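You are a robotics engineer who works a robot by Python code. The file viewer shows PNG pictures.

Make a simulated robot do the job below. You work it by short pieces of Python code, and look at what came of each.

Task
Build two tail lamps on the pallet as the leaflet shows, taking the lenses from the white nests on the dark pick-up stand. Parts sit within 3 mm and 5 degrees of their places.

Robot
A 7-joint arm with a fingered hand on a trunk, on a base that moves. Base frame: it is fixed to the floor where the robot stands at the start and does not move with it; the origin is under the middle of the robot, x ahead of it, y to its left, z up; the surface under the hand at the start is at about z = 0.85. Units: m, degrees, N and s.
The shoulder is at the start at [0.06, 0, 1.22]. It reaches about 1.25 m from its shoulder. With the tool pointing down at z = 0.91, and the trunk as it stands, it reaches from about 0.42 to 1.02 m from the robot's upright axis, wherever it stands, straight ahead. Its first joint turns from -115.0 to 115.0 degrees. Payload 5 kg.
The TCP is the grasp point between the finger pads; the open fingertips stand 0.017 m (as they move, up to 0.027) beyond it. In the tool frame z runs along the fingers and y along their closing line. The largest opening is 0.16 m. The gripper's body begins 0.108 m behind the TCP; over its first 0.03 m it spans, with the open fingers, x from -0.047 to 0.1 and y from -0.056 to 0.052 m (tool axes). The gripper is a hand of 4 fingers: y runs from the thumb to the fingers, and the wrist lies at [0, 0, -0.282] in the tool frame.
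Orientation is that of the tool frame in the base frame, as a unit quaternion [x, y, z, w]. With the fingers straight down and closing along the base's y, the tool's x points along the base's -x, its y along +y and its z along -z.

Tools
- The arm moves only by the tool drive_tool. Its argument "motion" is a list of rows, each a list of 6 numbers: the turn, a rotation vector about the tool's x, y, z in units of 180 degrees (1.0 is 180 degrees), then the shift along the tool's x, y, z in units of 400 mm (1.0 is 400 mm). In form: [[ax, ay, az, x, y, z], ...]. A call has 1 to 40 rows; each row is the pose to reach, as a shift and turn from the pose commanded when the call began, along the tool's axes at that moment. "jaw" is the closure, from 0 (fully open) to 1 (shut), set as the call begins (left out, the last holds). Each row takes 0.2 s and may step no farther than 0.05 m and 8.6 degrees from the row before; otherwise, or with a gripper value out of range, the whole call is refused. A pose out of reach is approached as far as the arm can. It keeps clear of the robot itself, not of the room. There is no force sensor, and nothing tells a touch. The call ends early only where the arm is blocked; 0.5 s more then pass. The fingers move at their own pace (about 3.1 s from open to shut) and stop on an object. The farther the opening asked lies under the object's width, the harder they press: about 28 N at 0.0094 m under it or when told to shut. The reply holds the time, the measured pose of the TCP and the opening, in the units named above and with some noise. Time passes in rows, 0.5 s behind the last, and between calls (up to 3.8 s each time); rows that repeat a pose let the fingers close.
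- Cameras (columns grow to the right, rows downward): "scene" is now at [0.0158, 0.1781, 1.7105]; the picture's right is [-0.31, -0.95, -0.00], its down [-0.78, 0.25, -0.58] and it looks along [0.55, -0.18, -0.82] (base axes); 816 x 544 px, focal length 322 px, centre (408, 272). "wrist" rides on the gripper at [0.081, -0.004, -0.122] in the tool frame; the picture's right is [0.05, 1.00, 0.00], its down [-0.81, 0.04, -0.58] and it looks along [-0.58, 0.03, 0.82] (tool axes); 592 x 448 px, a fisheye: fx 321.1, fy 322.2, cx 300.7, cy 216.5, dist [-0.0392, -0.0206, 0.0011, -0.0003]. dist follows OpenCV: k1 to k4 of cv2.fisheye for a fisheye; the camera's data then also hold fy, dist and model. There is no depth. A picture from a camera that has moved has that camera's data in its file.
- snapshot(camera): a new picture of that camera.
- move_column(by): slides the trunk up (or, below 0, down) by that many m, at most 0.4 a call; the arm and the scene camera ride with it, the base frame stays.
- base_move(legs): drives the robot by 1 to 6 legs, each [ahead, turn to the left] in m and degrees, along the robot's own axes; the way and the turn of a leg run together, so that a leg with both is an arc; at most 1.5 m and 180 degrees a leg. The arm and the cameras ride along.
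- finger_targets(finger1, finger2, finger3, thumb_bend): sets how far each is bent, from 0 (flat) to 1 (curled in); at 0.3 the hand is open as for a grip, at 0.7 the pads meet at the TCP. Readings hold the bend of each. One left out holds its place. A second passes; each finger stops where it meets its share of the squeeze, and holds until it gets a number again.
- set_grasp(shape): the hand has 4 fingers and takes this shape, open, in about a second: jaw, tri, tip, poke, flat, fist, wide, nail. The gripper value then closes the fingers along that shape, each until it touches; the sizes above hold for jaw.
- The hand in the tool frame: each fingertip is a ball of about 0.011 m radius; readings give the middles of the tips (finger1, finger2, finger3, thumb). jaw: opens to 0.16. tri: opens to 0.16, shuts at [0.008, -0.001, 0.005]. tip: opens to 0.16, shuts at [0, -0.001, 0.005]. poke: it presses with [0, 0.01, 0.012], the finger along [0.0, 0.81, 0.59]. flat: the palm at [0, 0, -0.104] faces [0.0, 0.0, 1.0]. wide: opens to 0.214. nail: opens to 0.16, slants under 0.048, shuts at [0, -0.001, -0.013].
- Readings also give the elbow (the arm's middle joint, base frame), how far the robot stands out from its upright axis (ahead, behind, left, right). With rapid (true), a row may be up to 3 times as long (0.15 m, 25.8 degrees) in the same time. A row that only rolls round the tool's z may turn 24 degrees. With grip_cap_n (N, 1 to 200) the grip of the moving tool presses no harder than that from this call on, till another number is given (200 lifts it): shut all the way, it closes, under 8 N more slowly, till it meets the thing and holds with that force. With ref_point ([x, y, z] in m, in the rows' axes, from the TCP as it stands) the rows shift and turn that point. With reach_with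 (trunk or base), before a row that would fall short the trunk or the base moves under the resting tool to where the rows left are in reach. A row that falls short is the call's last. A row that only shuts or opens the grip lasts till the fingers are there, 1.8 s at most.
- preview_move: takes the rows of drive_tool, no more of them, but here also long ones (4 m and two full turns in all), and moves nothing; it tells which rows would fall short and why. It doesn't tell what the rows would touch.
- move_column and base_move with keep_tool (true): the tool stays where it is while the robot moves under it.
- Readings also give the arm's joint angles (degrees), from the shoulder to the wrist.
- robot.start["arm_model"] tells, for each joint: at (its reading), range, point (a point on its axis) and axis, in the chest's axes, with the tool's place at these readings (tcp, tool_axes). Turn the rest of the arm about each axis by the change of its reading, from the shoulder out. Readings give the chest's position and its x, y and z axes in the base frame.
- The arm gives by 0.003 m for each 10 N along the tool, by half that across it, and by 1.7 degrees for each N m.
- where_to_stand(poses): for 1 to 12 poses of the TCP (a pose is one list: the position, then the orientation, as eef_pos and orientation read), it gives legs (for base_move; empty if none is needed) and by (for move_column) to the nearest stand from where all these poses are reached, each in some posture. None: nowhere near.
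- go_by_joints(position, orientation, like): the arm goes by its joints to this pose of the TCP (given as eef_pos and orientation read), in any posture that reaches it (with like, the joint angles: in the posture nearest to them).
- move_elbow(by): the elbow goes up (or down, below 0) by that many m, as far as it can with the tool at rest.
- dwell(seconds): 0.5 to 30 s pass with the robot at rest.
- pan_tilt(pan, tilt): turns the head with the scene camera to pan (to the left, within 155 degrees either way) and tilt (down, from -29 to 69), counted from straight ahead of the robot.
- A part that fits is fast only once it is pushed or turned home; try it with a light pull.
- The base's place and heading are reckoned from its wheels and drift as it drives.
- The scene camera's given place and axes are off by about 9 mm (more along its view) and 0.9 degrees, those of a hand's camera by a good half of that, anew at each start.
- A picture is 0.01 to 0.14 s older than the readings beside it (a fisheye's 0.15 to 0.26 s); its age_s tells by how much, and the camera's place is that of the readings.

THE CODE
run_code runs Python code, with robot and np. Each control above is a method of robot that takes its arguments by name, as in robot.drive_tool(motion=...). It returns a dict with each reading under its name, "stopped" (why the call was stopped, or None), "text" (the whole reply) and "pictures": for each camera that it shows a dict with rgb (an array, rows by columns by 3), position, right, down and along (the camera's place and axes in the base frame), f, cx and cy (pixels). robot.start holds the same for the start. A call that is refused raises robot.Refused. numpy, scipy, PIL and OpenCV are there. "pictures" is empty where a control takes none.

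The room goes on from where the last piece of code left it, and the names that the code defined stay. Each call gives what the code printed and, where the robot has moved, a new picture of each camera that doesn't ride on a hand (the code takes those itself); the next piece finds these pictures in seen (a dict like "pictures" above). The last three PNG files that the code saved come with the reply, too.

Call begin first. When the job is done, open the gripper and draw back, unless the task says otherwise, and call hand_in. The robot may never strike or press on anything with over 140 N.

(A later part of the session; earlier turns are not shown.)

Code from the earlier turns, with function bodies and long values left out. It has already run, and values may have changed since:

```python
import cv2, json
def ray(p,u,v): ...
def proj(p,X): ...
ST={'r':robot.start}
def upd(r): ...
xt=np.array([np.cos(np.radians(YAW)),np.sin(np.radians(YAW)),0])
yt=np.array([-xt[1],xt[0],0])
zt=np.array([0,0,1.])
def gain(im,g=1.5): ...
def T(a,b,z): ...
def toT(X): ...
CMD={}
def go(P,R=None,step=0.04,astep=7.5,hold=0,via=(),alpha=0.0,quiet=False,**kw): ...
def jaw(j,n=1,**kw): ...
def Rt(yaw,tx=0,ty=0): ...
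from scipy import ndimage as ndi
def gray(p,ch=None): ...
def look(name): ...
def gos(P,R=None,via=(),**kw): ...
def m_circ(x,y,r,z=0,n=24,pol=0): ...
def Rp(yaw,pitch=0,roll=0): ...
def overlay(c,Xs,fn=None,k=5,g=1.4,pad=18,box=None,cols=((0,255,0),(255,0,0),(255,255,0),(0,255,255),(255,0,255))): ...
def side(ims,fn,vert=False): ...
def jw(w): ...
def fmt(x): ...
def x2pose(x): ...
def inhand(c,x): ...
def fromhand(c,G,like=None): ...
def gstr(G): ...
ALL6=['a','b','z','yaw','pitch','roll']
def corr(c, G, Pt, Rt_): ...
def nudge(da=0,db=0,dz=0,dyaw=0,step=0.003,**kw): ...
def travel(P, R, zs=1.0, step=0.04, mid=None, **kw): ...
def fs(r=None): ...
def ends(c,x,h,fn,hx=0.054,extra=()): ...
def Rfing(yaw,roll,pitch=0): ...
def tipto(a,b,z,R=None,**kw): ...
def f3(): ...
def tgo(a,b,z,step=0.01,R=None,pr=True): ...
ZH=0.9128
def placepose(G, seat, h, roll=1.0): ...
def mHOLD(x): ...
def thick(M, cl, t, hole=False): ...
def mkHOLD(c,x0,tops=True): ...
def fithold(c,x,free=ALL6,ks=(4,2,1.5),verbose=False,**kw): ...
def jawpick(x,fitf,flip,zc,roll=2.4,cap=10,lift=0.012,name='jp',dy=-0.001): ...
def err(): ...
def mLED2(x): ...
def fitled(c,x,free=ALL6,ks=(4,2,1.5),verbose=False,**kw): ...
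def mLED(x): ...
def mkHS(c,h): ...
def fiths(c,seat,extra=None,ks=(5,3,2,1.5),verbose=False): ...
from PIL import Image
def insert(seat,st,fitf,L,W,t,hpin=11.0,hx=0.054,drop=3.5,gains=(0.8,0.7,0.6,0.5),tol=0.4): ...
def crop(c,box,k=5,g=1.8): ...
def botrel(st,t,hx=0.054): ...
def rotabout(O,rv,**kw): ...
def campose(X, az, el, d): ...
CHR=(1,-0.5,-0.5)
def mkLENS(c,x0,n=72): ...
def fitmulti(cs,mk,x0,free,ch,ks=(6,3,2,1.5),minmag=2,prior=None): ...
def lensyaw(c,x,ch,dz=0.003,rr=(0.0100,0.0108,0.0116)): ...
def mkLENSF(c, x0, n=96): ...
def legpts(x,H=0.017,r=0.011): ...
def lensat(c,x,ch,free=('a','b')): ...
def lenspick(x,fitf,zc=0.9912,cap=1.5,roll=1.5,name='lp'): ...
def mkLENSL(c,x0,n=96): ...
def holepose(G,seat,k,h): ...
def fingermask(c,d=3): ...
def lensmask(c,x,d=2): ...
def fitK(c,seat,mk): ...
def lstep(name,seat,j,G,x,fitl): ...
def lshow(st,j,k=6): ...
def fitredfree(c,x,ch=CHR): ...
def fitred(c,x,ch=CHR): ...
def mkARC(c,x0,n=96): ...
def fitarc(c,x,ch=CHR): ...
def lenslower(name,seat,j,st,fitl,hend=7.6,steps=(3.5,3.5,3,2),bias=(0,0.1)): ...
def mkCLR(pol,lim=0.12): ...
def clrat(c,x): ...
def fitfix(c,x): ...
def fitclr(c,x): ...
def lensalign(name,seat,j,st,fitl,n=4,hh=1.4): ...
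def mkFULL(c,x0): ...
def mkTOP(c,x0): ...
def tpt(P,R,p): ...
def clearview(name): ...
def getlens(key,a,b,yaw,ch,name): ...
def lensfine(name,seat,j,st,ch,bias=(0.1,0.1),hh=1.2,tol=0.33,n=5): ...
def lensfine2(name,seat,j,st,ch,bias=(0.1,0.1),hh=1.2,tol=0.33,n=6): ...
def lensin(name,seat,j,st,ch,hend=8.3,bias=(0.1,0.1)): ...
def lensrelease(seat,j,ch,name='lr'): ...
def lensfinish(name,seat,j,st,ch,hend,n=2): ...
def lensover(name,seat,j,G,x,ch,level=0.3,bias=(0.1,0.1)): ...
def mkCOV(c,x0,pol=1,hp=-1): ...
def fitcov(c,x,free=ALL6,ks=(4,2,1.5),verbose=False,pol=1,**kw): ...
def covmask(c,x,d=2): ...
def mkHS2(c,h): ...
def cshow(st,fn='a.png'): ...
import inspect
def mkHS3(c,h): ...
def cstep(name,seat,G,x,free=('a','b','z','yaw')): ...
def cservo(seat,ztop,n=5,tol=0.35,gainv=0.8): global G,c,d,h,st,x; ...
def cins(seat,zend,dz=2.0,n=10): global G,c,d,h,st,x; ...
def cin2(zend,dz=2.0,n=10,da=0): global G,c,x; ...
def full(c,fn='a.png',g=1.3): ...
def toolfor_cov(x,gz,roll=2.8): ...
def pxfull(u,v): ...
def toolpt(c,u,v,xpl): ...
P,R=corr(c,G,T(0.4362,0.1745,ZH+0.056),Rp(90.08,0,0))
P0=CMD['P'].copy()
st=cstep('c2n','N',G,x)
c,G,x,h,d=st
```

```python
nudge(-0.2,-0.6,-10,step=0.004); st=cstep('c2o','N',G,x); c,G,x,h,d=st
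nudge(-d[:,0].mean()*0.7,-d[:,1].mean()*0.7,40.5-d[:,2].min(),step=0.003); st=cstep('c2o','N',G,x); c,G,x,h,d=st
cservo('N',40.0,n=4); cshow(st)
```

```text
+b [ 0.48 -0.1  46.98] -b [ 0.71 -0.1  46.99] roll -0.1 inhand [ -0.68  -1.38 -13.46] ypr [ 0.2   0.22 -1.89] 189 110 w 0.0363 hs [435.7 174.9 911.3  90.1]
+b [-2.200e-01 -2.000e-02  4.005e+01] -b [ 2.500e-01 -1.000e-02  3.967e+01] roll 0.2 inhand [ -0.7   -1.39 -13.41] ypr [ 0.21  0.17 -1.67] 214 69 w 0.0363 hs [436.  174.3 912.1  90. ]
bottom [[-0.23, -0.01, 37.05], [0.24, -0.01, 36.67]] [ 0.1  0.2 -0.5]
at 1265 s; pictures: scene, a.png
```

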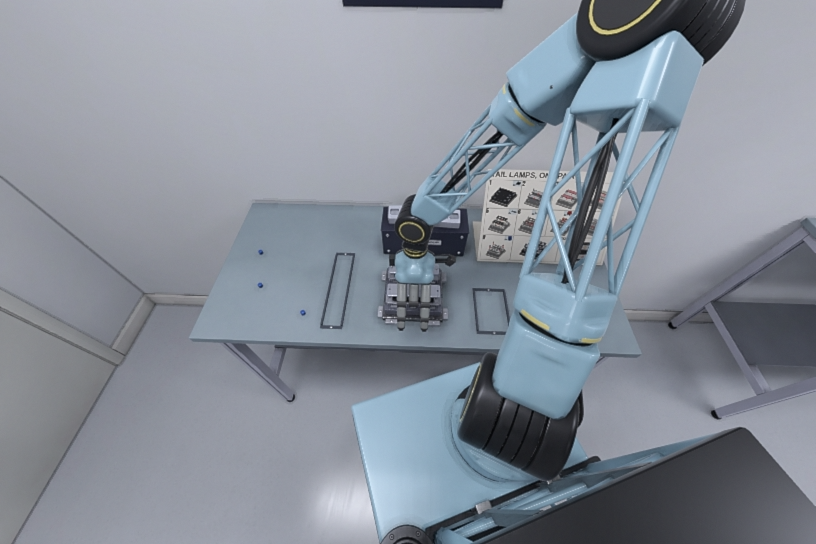

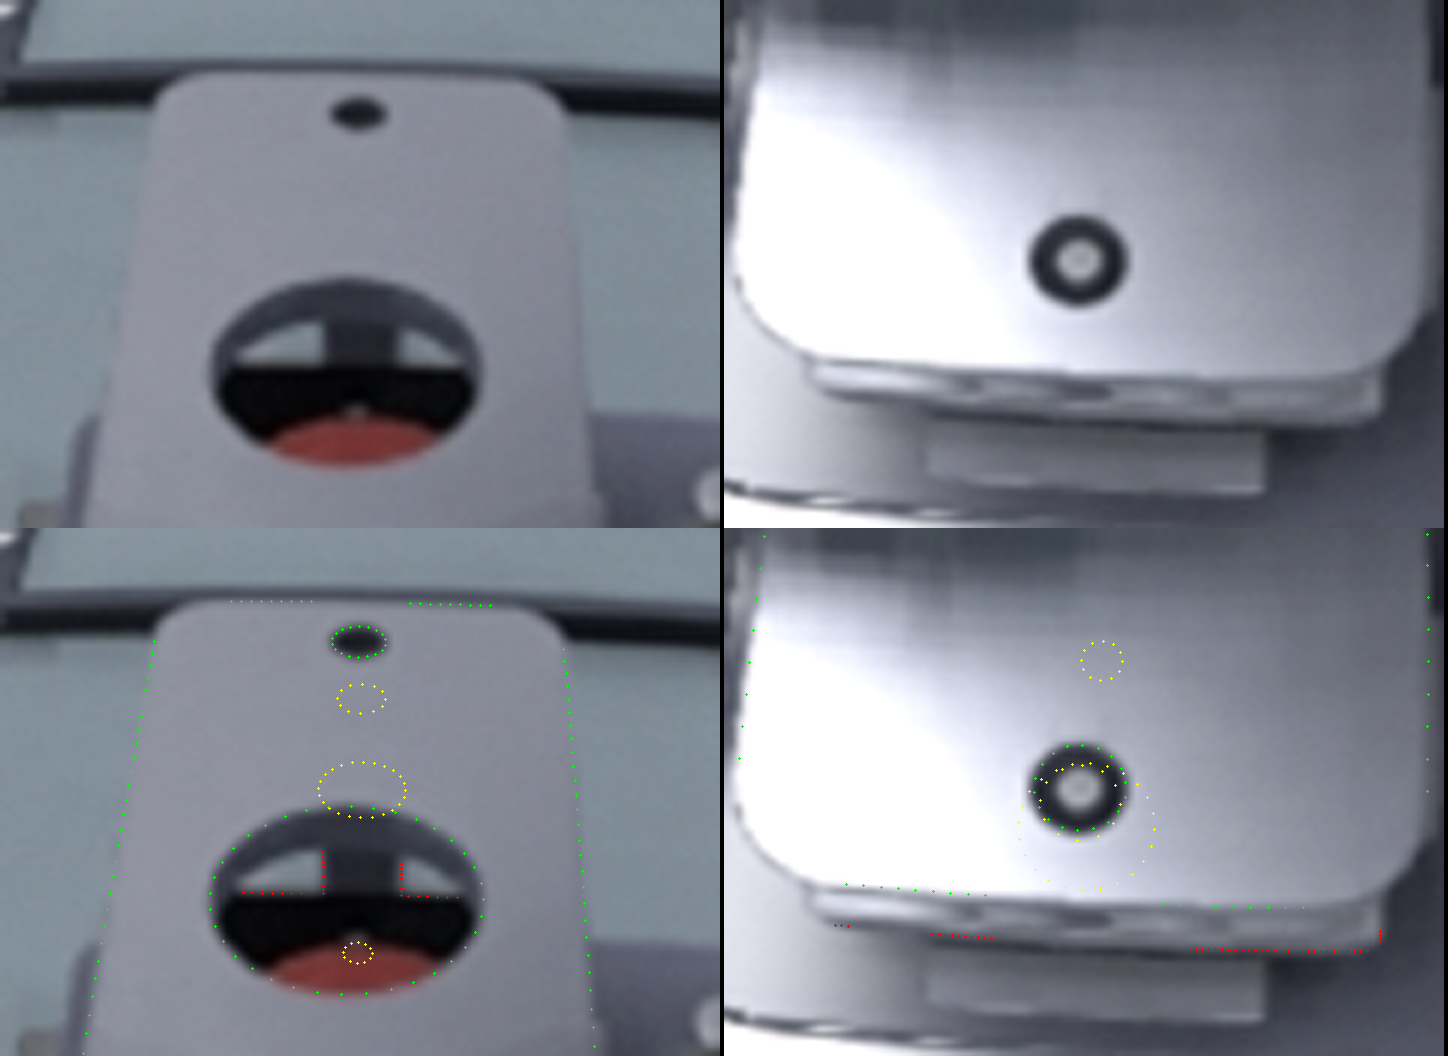

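```python
cin2(28.5); fs(); full(c)
```

```text
z 37.9 inhand [ -0.7   -1.41 -13.4 ] ypr [ 0.21  0.14 -1.51] pr -0.1 0.4 216 [ 0.9 -1.1  0.1] 0.0363
z 36.2 inhand [ -0.88  -1.29 -13.96] ypr [ 0.13  0.44 -1.95] pr 0.2 -0.1 218 [ 0.2 -0.3  1.5] 0.0363
z 34.0 inhand [ -0.79  -1.35 -13.54] ypr [ 0.15  0.2  -2.38] pr -0.1 -0.5 214 [ 0.5 -0.8 -0.3] 0.0363
z 32.0 inhand [ -0.72  -1.26 -13.53] ypr [ 0.21  0.45 -1.8 ] pr 0.1 0.0 217 [-0.7  0.   0.8] 0.0363
z 30.1 inhand [ -0.58  -1.17 -13.53] ypr [ 0.18  0.32 -1.66] pr 0.1 0.3 211 [2.  0.6 1.1] 0.0363
z 27.7 inhand [ -0.62  -1.24 -13.43] ypr [ 0.16  0.47 -1.84] pr 0.2 0.0 210 [-0.3  0.4  1.5] 0.0363
t 1272.5 w 0.0363 [0.14, 0.66, 0.14, 0.5] yz [(111.1, -4.9), (28.1, -12.6), (110.9, -4.1), (-31.9, -14.2)]
at 1273 s; pictures: scene, a.png
```

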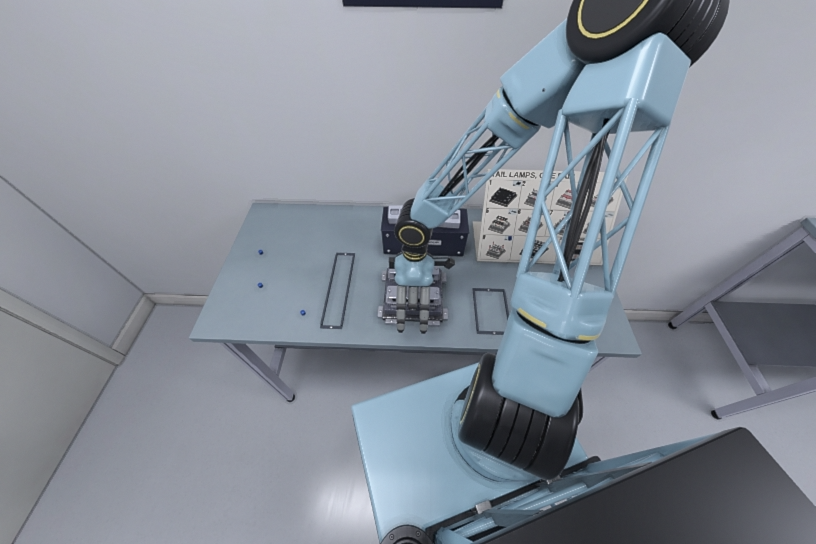

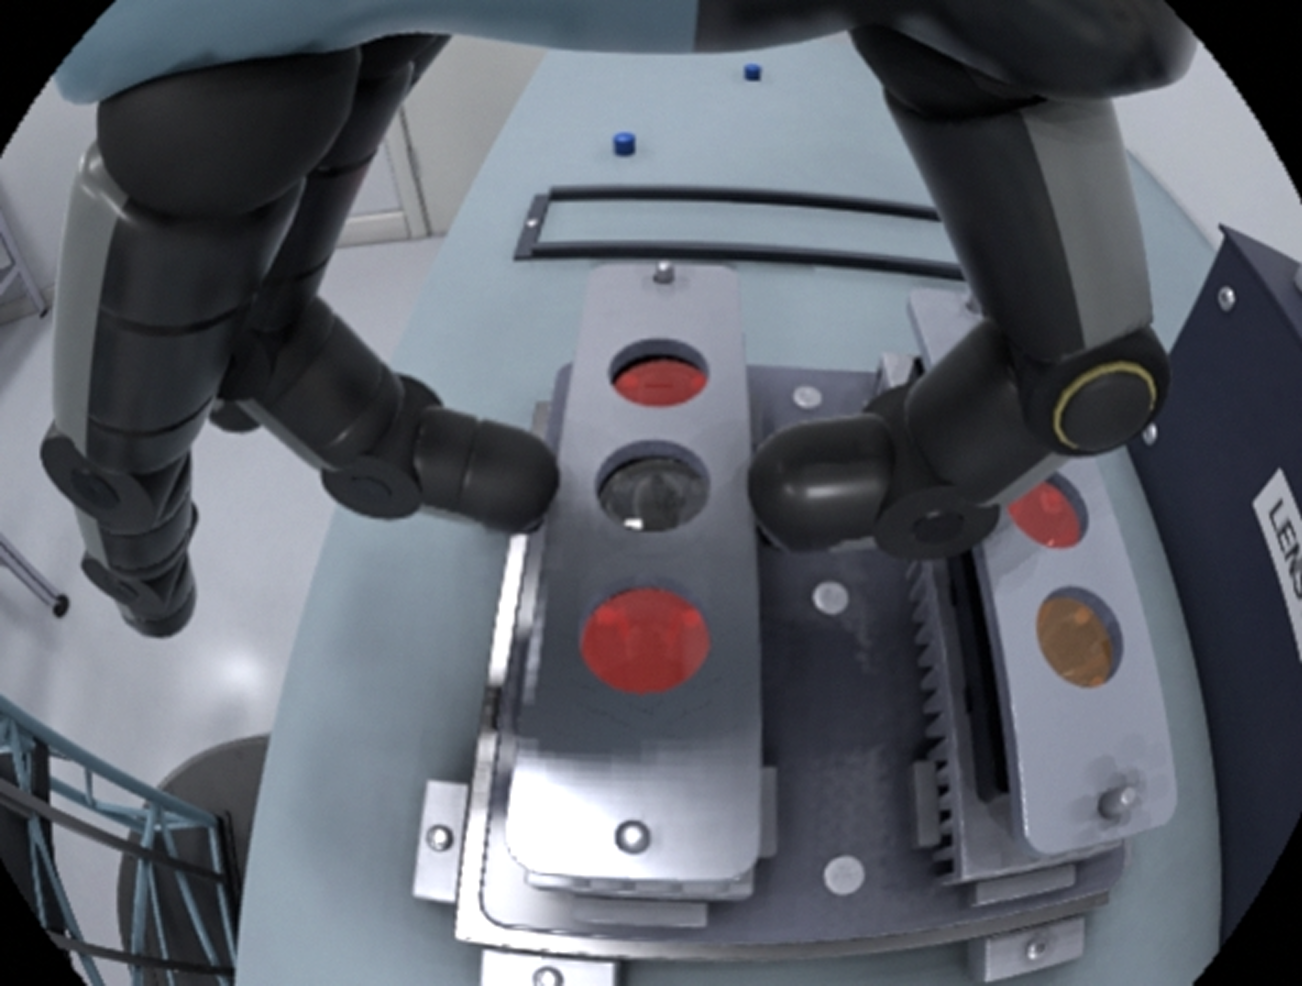

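```python
jaw(jw(0.0435),3); fs()
c=look('cvr'); x=fitcov(c,x,ALL6,ks=(6,4,2,1.5),verbose=True); print('top %.1f'%((x['z']-ZH)*1000),err())
go(CMD['P']+0.045*zt,step=0.006)
c=look('cvr3'); x=fitcov(c,x,ALL6,ks=(6,4,2,1.5),verbose=True); print('top %.1f'%((x['z']-ZH)*1000))
xcN=x; full(c)
# side view of both lamps from the right
travel(T(0.43,-0.02,0.915),Rt(90,0),zs=0.99)
c=look('cvside'); full(c,'b.png')
```

```text
t 1274.4 w 0.0418 [0.02, 0.63, 0.02, 0.5] yz [(124.3, -14.3), (31.7, -11.1), (123.4, -13.0), (-34.2, -14.1)]
pitch=0.12 roll=-0.61 bias=0.00 L=149.70 W=39.60 R=11.35 r=2.60 t=4.00 a=435.76 b=174.45 z=938.28 yaw=90.24 | inl 234/318 rms 0.25
top 25.5 [-0.4  0.5  1.6]
pitch=0.25 roll=-0.94 bias=0.00 L=149.70 W=39.60 R=11.35 r=2.60 t=4.00 a=435.81 b=174.87 z=938.49 yaw=89.94 | inl 253/318 rms 0.23
top 25.7
at 1280 s; pictures: scene, a.png, b.png
```

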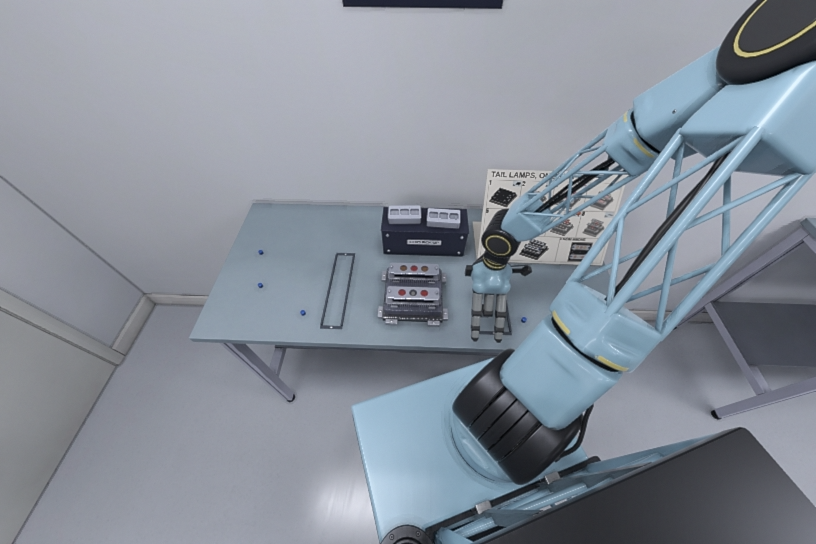

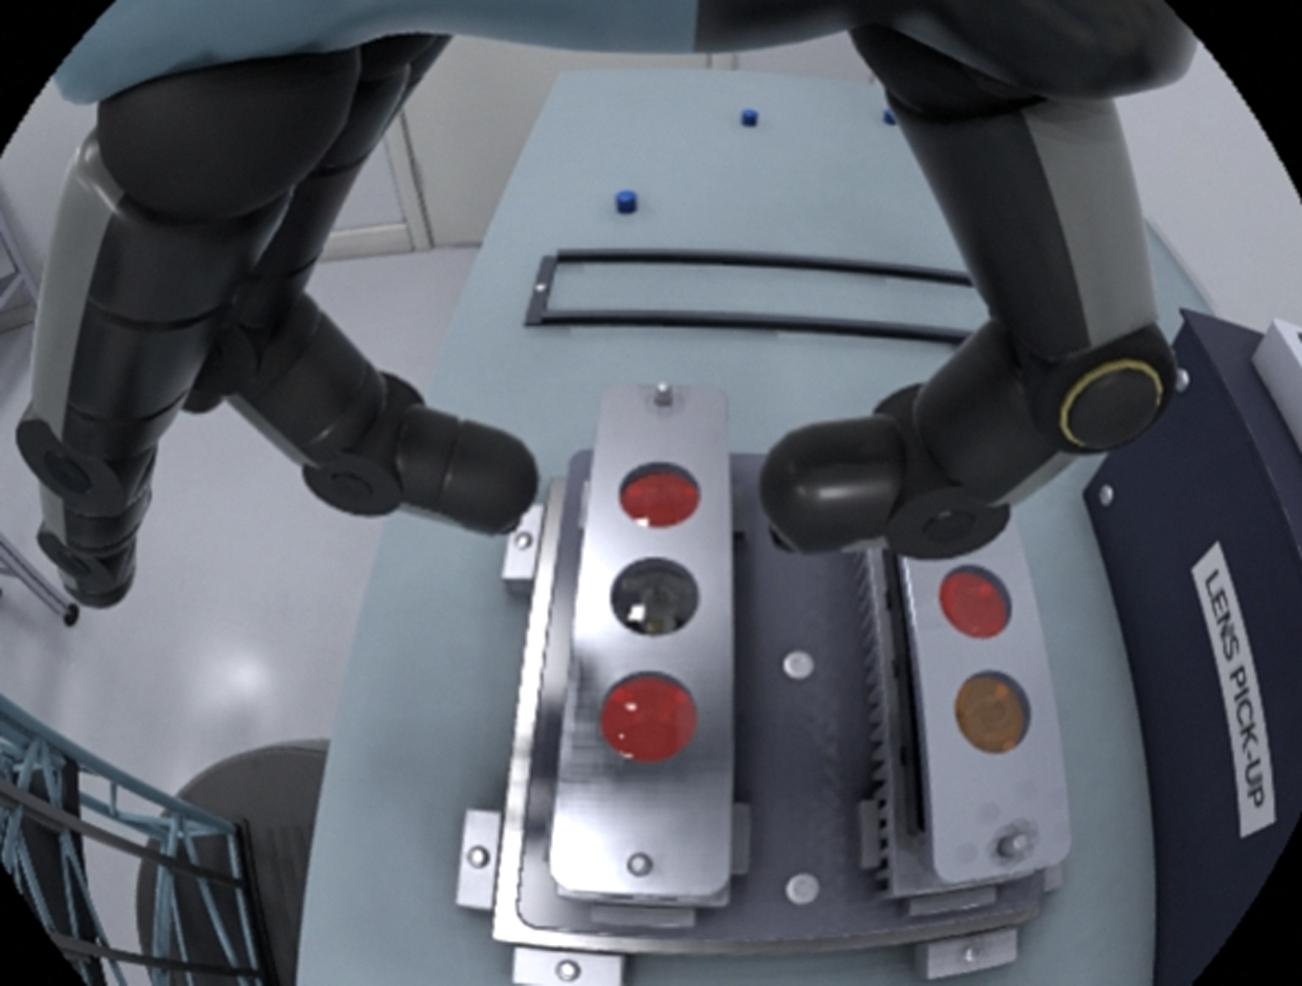

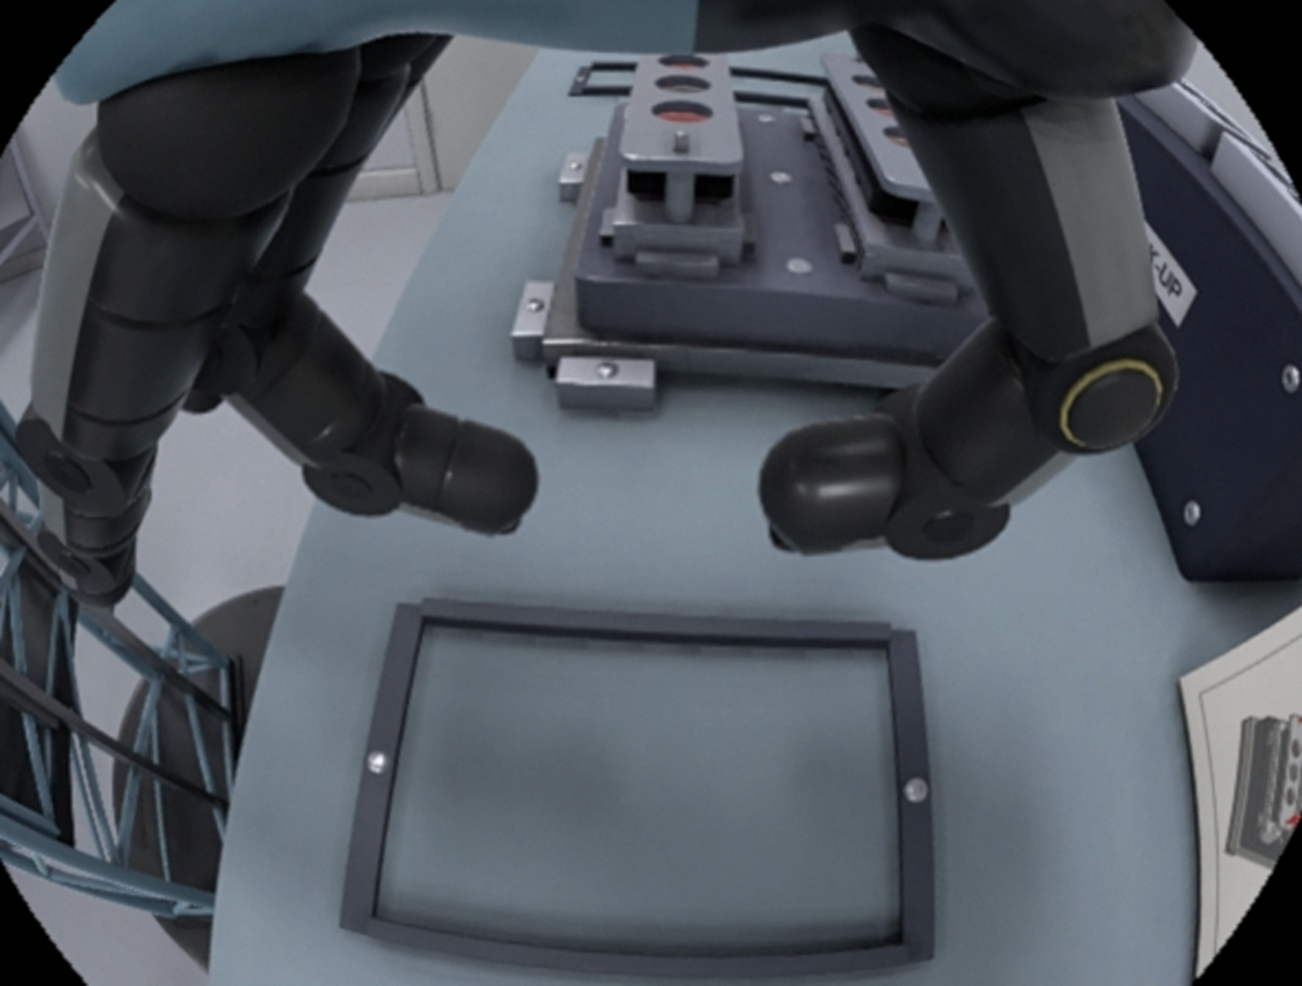

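```python
gos(T(0.43,-0.02,1.0))
upd(robot.set_grasp(shape='jaw')); jaw(jw(0.010),3,grip_cap_n=30); fs()
ZC=ZH+0.0255
travel(T(0.4362,0.1745,ZC+0.0177+0.012),Rt(0,-2),zs=1.0)
c=look('pc0'); fs(); print(ST['r']['fingertips']); full(c)
xx=fitcov(c,xcN,ALL6,ks=(6,4,2,1.5),verbose=True,masks=[fingermask(c)])
```

```text
t 1285.6 w 0.0105 [0.69, 0.69, 0.69, 0.67] yz [(13.3, 5.9), (14.0, 6.1), (13.3, 6.4), (-16.2, 3.2)]
t 1289.4 w 0.01 [0.68, 0.68, 0.68, 0.67] yz [(14.7, 6.1), (15.2, 6.2), (14.5, 6.5), (-18.1, 4.1)]
[[0.0298, 0.0147, 0.0061], [-0.0003, 0.0152, 0.0062], [-0.0309, 0.0145, 0.0065], [0.0007, -0.0181, 0.0041]]
pitch=0.12 roll=-2.03 bias=0.00 L=149.70 W=39.60 R=11.35 r=2.60 t=4.00 a=434.66 b=174.92 z=937.83 yaw=90.21 | inl 100/318 rms 0.28
at 1289 s; pictures: scene, a.png
```

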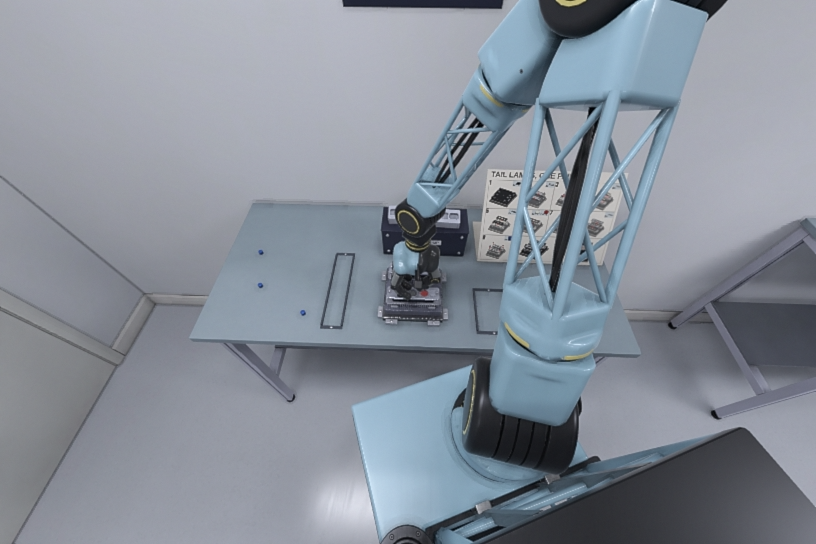

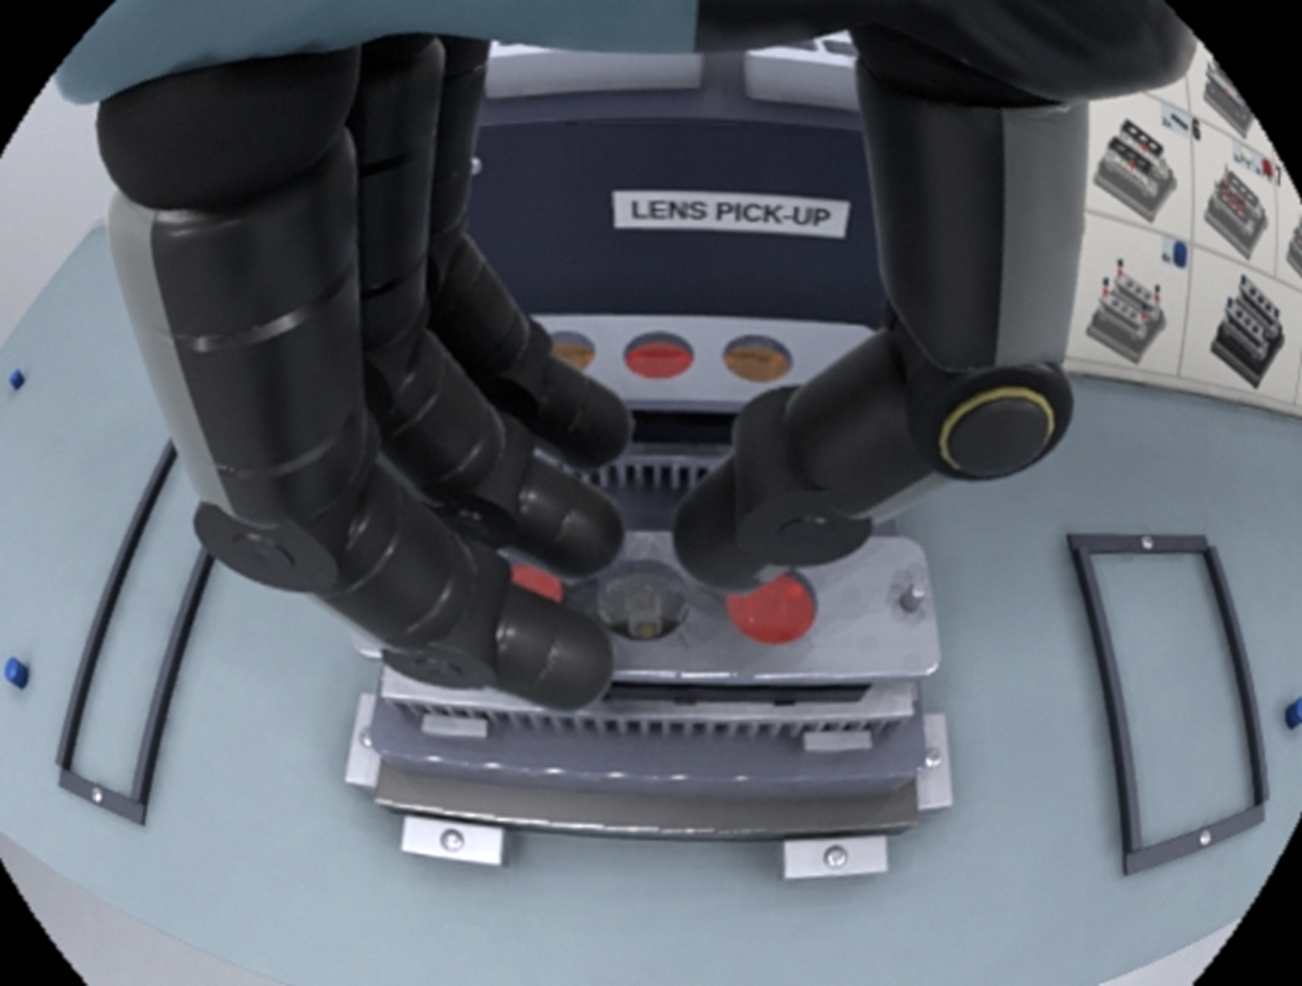

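```python
def press(zc,emax=6.5,dmax=16,name='pr',step=2.0):
    # zc: TCP height at first touch
    P=CMD['P'].copy(); P[2]=zc+0.001; go(P,step=0.004)
    for i in range(12):
        nudge(0,0,-step); e=err(); dep=(zc-CMD['P'][2])*1000
        print('depth %.1f'%dep,e,'tcp %.1f'%((ST['r']['eef_pos'][2]-zc)*1000),end=' '); fs()
        if e[2]>emax or dep>=dmax or ST['r']['stopped']: break
    cc=look(name); return cc
Pup=CMD['P'].copy(); cb=c
cp=press(ZC+0.0177)
go(Pup,step=0.004); c=look('pc1')
def faceview(c,a,b0,b1,z0,z1,ppm=12000):
    bs=np.arange(b1,b0,-1/ppm); zs=np.arange(z1,z0,-1/ppm); B,Z=np.meshgrid(bs,zs)
    X=a*xt+B[...,None]*yt+Z[...,None]*zt; uv=proj(c,X.reshape(-1,3)).reshape(*B.shape,2).astype(np.float32)
    return cv2.remap(gain(c['rgb'],1.3),uv[...,0],uv[...,1],cv2.INTER_CUBIC)
side([faceview(cc,0.4162,0.095,0.135,0.895,0.96) for cc in(cb,cp,c)],'a.png')
```

```text
depth 1.0 [ 1.4 -0.3  1.2] tcp 0.2 t 1290.8 w 0.01 [0.68, 0.68, 0.68, 0.67] yz [(14.7, 6.1), (15.2, 6.2), (14.5, 6.5), (-18.1, 4.1)]
depth 3.0 [ 0.7 -0.7  3.5] tcp 0.5 t 1291.5 w 0.0104 [0.68, 0.68, 0.68, 0.67] yz [(14.7, 6.1), (15.2, 6.2), (14.5, 6.5), (-16.9, 2.7)]
!! None err [ 0.0008 -0.0012  0.0056] [-0.6   0.   -0.11]
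depth 5.0 [ 0.8 -1.2  5.6] tcp 0.6 t 1292.1 w 0.009 [0.68, 0.68, 0.68, 0.68] yz [(14.7, 6.1), (15.2, 6.2), (14.5, 6.5), (-16.4, 4.0)]
!! None err [ 0.0008 -0.0008  0.0075] [-0.71  0.03 -0.22]
depth 7.0 [ 0.8 -0.8  7.5] tcp 0.5 t 1292.8 w 0.0096 [0.68, 0.68, 0.68, 0.68] yz [(14.7, 6.1), (15.2, 6.2), (14.5, 6.5), (-16.4, 4.0)]
at 1295 s; pictures: scene, a.png
```

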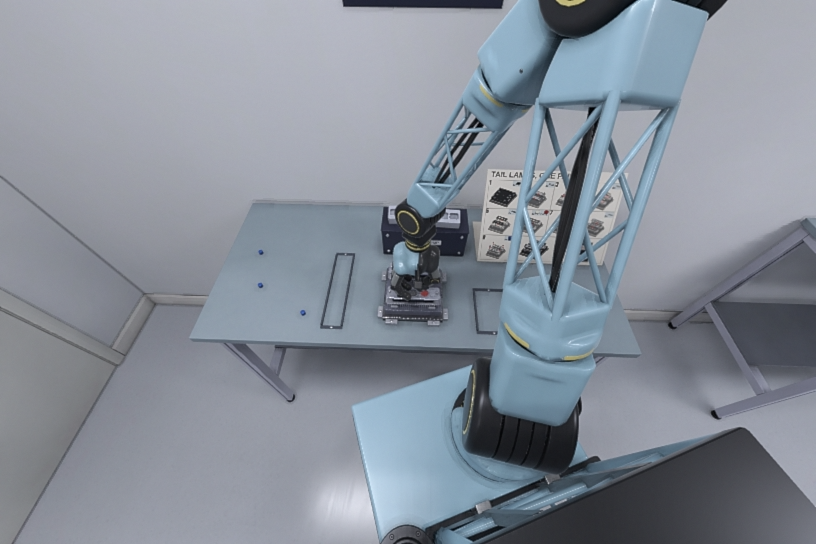

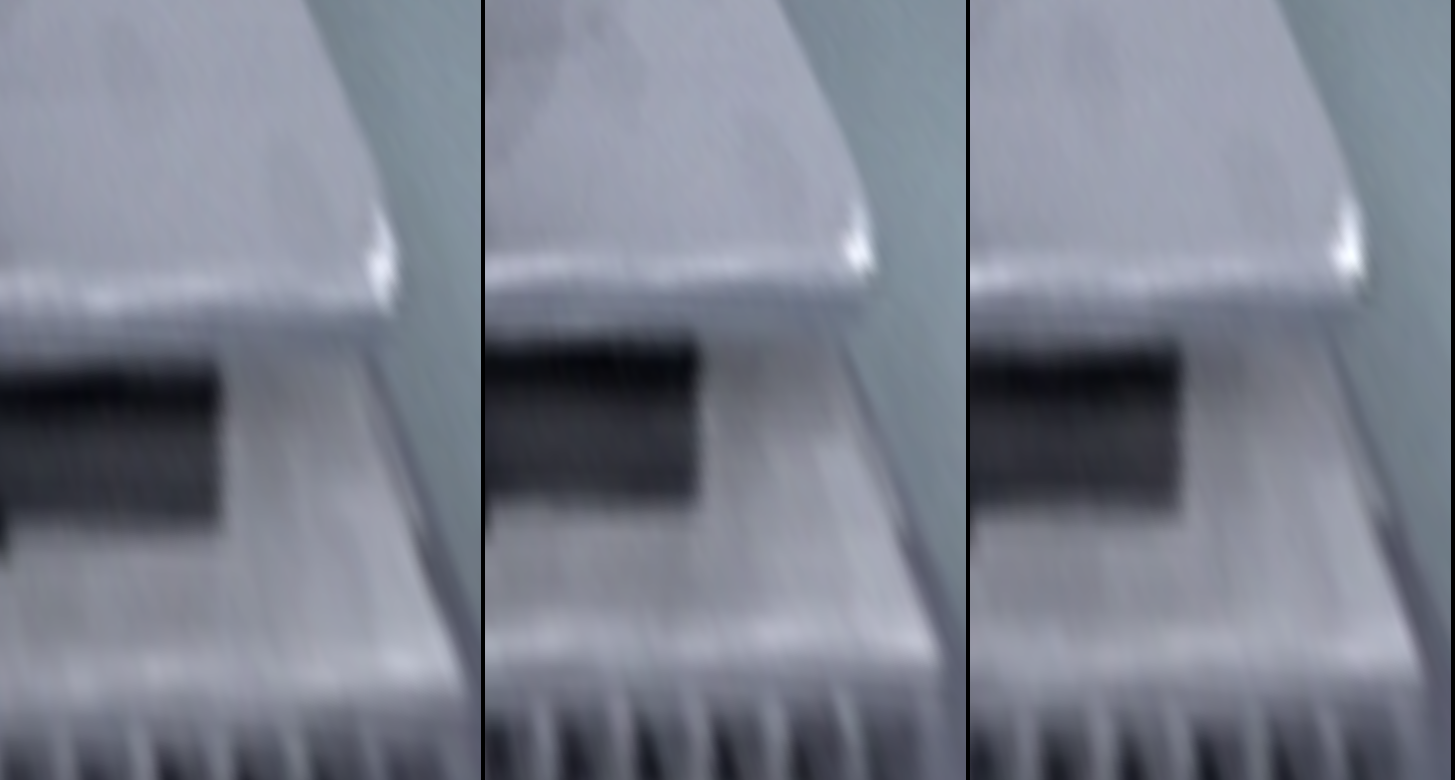

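```python
travel(T(0.5243,0.1745,ZC+0.0177+0.010),Rt(0,-2),zs=0.985)
cp=press(ZC+0.0177,emax=5.0)
go(CMD['P']+0.02*zt,step=0.005); go(T(0.5243,0.1745,1.02))
gos(T(0.45,0.0,1.02),Rt(45,0))
upd(robot.set_grasp(shape='nail')); jaw(jw(0.030),2,grip_cap_n=3)
travel(T(0.403,-0.158,0.89),Rt(90,-2.5),zs=1.0)
c=look('cap0'); fs(); full(c)
```

```text
depth 1.0 [ 0.7 -0.1  1.7] tcp 0.7 t 1297.9 w 0.0097 [0.68, 0.68, 0.68, 0.68] yz [(14.7, 6.1), (15.2, 6.2), (14.5, 6.5), (-18.1, 4.2)]
depth 3.0 [ 2.  -0.6  2.5] tcp -0.5 t 1298.3 w 0.0099 [0.68, 0.68, 0.68, 0.67] yz [(14.7, 6.1), (15.2, 6.2), (14.5, 6.5), (-17.2, 4.8)]
depth 5.0 [ 1.8 -0.7  4.2] tcp -0.8 t 1298.7 w 0.0104 [0.68, 0.68, 0.68, 0.67] yz [(14.7, 6.1), (15.2, 6.2), (14.5, 6.5), (-17.2, 4.8)]
!! None err [ 0.002  -0.0027  0.0061] [-0.76 -0.2  -0.12]
depth 7.0 [ 2.  -2.7  6.1] tcp -0.9 t 1299.2 w 0.0108 [0.68, 0.68, 0.68, 0.67] yz [(14.7, 6.1), (15.2, 6.2), (14.5, 6.5), (-16.6, 2.7)]
t 1311.1 w 0.0301 [0.01, 0.68, 0.01, 0.53] yz [(124.5, -15.2), (24.7, -12.3), (125.0, -14.8), (-28.4, -14.2)]
at 1311 s; pictures: scene, a.png
```

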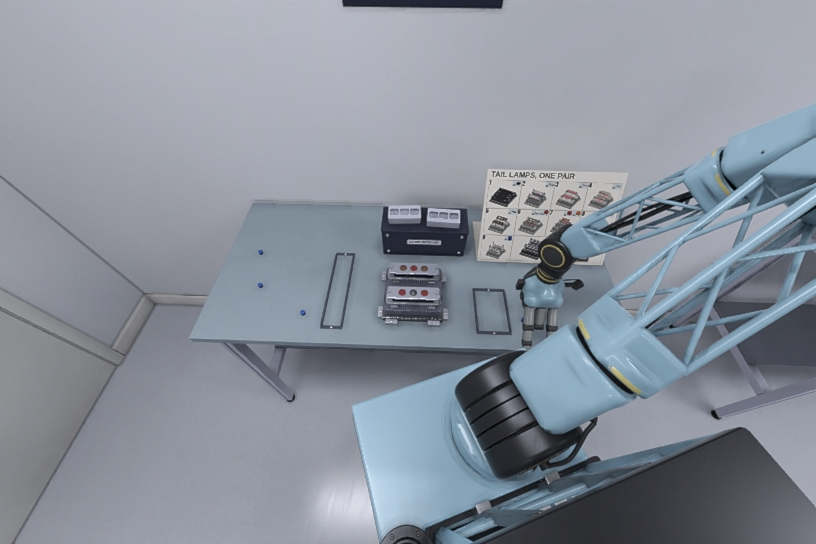

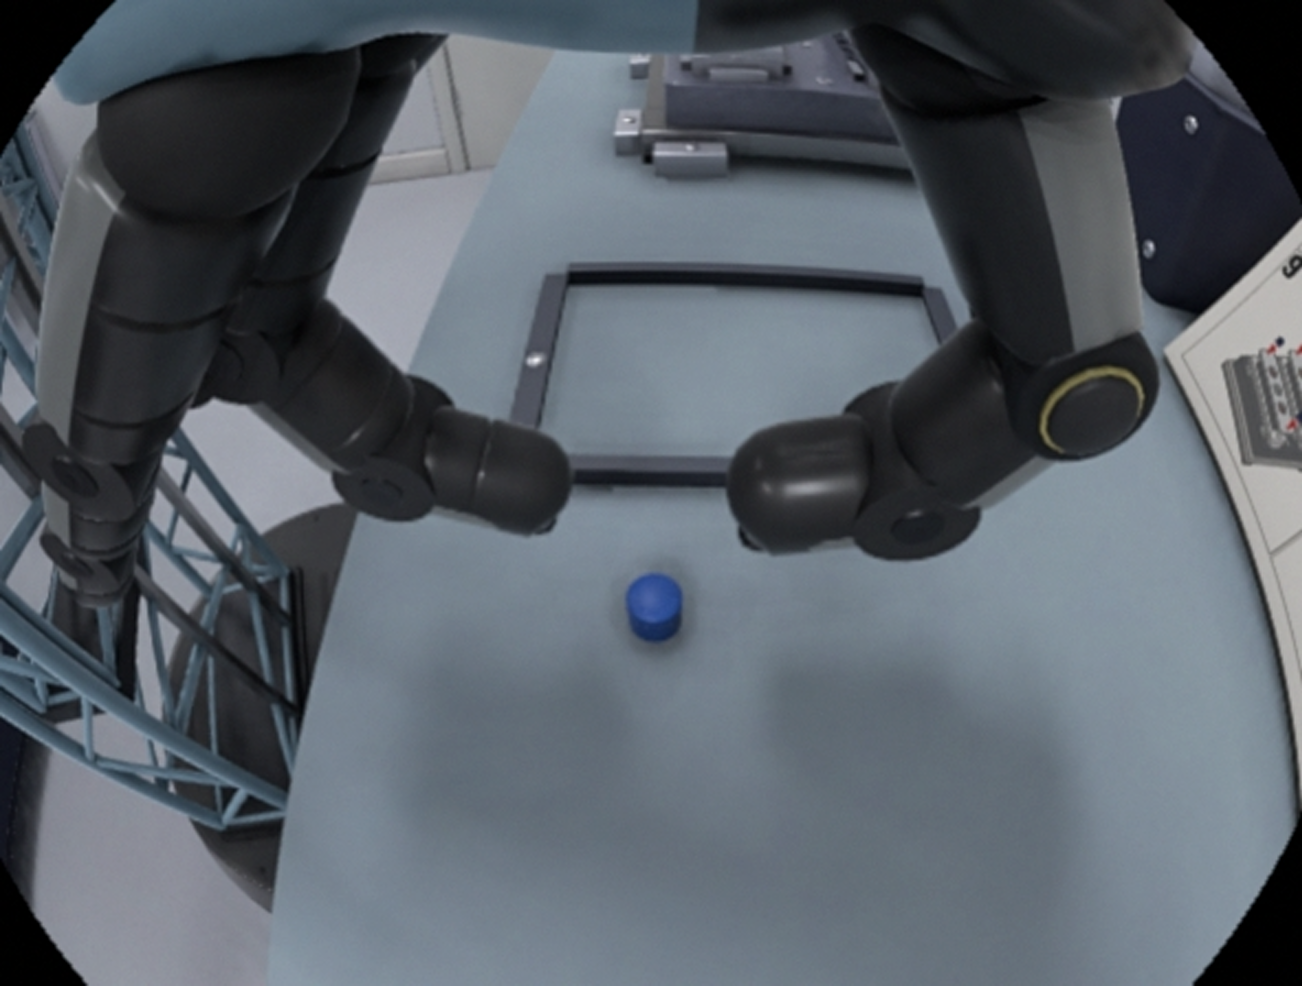

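```python
print(CHR)
ca=c
go(T(0.403,-0.185,0.875),step=0.01); cb=look('cap1')
go(T(0.403,-0.158,0.872),step=0.01); c=look('cap2')
ims=[]
for cc in(ca,cb,c):
    u,v=proj(cc,T(0.403,-0.158,0.857)).astype(int); ims.append(crop(cc,(u-26,v-30,u+26,v+30),9,1.5))
side(ims,'a.png')
```

```text
(1, -0.5, -0.5)
at 1314 s; pictures: scene, a.png
```

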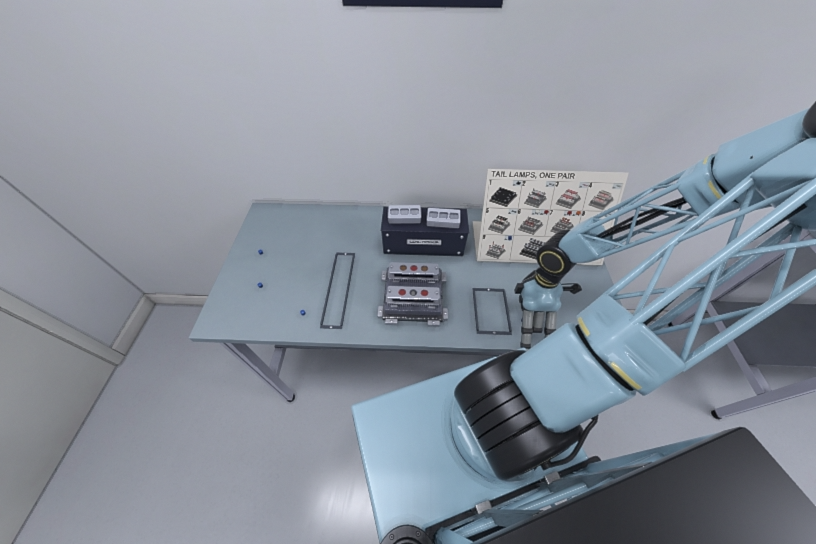

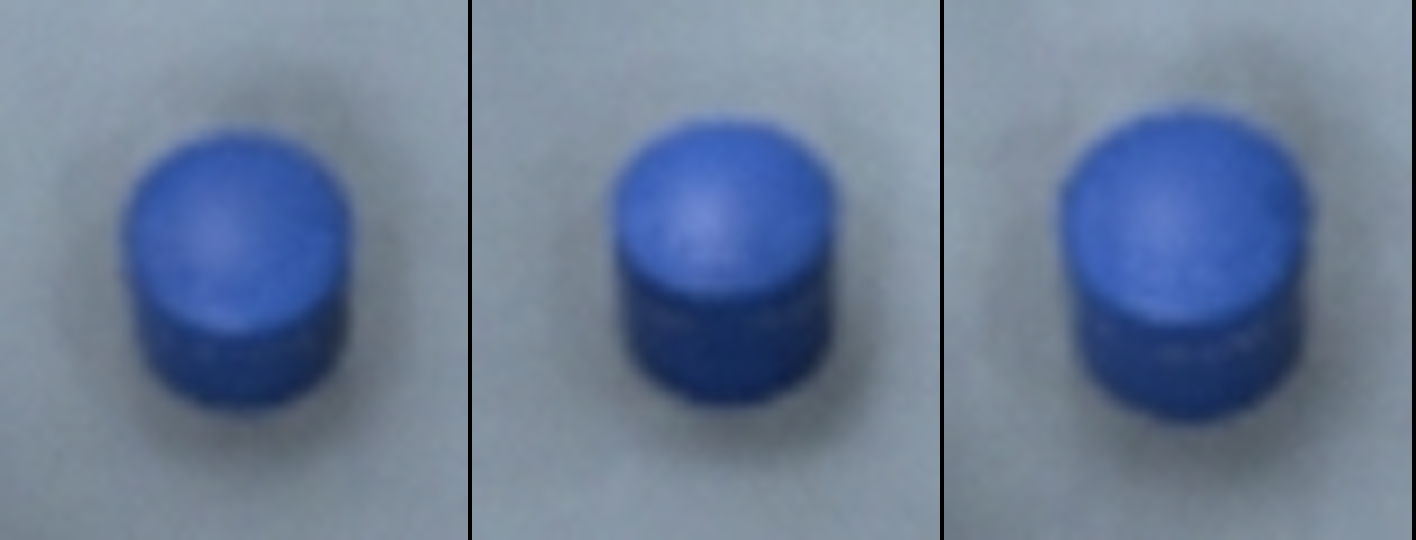

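```python
CHB=(-0.8,-0.2,1.0)
def mkCAP(c,x0,n=48,topnear=True):
    P,R=x2pose(x0); cl=R.inv().apply(c['position']-P); u=cl[:2]/np.linalg.norm(cl[:2])
    C=m_circ(0,0,1,0,n,1); dn=C[:,3:5]@u
    Tp=C if topnear else C[dn<0.05]; Bt=C[dn>0.25]
    t=np.array([-u[1],u[0]])
    def f(x):
        A=Tp.copy(); A[:,:2]*=x['R']; A[:,2]=x['H']
        B=Bt.copy(); B[:,:2]*=x['R']
        S=np.array([[s*t[0]*x['R'],s*t[1]*x['R'],z*x['H'],s*t[0],s*t[1],0,1] for s in(1,-1) for z in np.linspace(0.1,0.9,7)])
        return np.vstack([A,B,S])
    return f
def bluept(c,X,z,rad=45):
    u,v=proj(c,X); g=gray(c,CHB); yy,xx=np.mgrid[:g.shape[0],:g.shape[1]]
    rgb=c['rgb'].astype(float)
    m=(rgb[...,2]>1.55*rgb[...,0]+12)&(rgb[...,2]>1.3*rgb[...,1])&(np.hypot(xx-u,yy-v)<rad)
    lab,n=ndi.label(m); k=1+np.argmax(ndi.sum(m,lab,range(1,n+1))); m=lab==k
    d=ray(c,xx[m].mean(),yy[m].mean()); return toT(c['position']+d*(z-c['position'][2])/d[2])
xs=[]
for cc in(ca,cb,c):
    p=bluept(cc,T(0.403,-0.158,0.857),0.857)
    xk=fitmulti([cc],mkCAP,dict(a=p[0],b=p[1],z=0.85,yaw=90.,R=0.007,H=0.013),['a','b','R','H'],CHB,ks=(4,2,1.5)); print(fmt(xk)); xs.append(xk)
xk=fitmulti([ca,cb,c],mkCAP,xs[2],['a','b','z','R','H'],CHB,ks=(4,2,1.5)); print(fmt(xk))
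side([overlay(cc,[xx['_X']],None,k=9,pad=10,g=1.5) for cc,xx in zip((ca,cb,c),xs)],'a.png')
```

```text
pitch=0.00 roll=0.00 bias=0.00 a=403.59 b=-157.83 z=850.00 yaw=90.00 R=6.93 H=10.94 | inl 74/81 rms 0.20
pitch=0.00 roll=0.00 bias=0.00 a=404.47 b=-157.22 z=850.00 yaw=90.00 R=6.89 H=11.19 | inl 71/82 rms 0.25
pitch=0.00 roll=0.00 bias=0.00 a=403.95 b=-157.64 z=850.00 yaw=90.00 R=6.84 H=11.18 | inl 74/81 rms 0.22
pitch=0.00 roll=0.00 bias=0.00 a=404.04 b=-159.02 z=852.32 yaw=90.00 R=6.74 H=11.10 | inl 171/244 rms 0.30
at 1314 s; pictures: a.png
```

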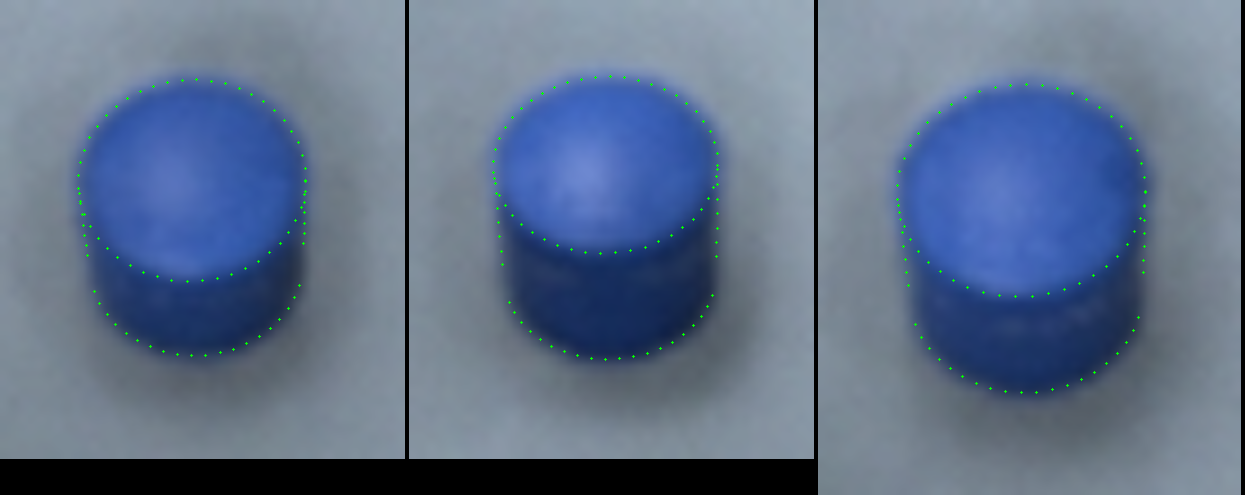

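```python
CAPD=dict(R=0.0069,H=0.01115)
def fitcap(c,x,free=('a','b'),ks=(4,2,1.5),**kw): return fitmulti([c],mkCAP,x,list(free),CHB,ks=ks,**kw)
def findcap(c,a,b,yaw=90.):
    p=bluept(c,T(a,b,0.856),0.856); return fitcap(c,dict(a=p[0],b=p[1],z=0.85,yaw=yaw,**CAPD))
def capdown(xk,yaw=90,roll=2.5,zc=0.8482,gy=-0.0018):
    R=Rt(yaw,-roll); g=np.array([0,gy,-0.010]); cc=None
    for i,hh in enumerate((0.016,0.005,0.0)):
        P=T(xk['a'],xk['b'],0)-R.apply(g)
        if i: P=CMD['P']+(0.8 if i==1 else 0.6)*(P-cc['toolP'])
        P[2]=zc+hh; go(P,R,step=0.005); cc=look('cpk'); xk=findcap(cc,xk['a'],xk['b'],yaw)
        print('cap in tool',(cc['toolR'].inv().apply(T(xk['a'],xk['b'],0.861)-cc['toolP'])*1000).round(2),xk['_n'],err())
    fs(); return cc,xk
def capshow(c,xk,fn='a.png',extra=()):
    u,v=proj(c,T(xk['a'],xk['b'],xk['z']+0.005)).astype(int); box=(u-55,v-45,u+55,v+45)
    side([crop(c,box,6,1.6),overlay(c,[xk['_X']]+list(extra),None,k=6,box=box,g=1.6)],fn)
jaw(jw(0.021),2,grip_cap_n=2)
c,xk=capdown(findcap(c,0.404,-0.1576)); capshow(c,xk)
```

```text
cap in tool [-0.74 -1.85  3.51] 74 [ 0.6 -1.   0.2]
cap in tool [-0.55 -2.4  -8.27] 71 [ 0.8 -1.  -0.2]
cap in tool [  0.57  -2.17 -12.72] 76 [-0.3 -0.6  1. ]
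t 1320.1 w 0.0212 [0.02, 0.7, 0.02, 0.56] yz [(124.5, -15.9), (21.3, -12.0), (122.9, -13.2), (-22.8, -13.8)]
at 1320 s; pictures: scene, a.png
```

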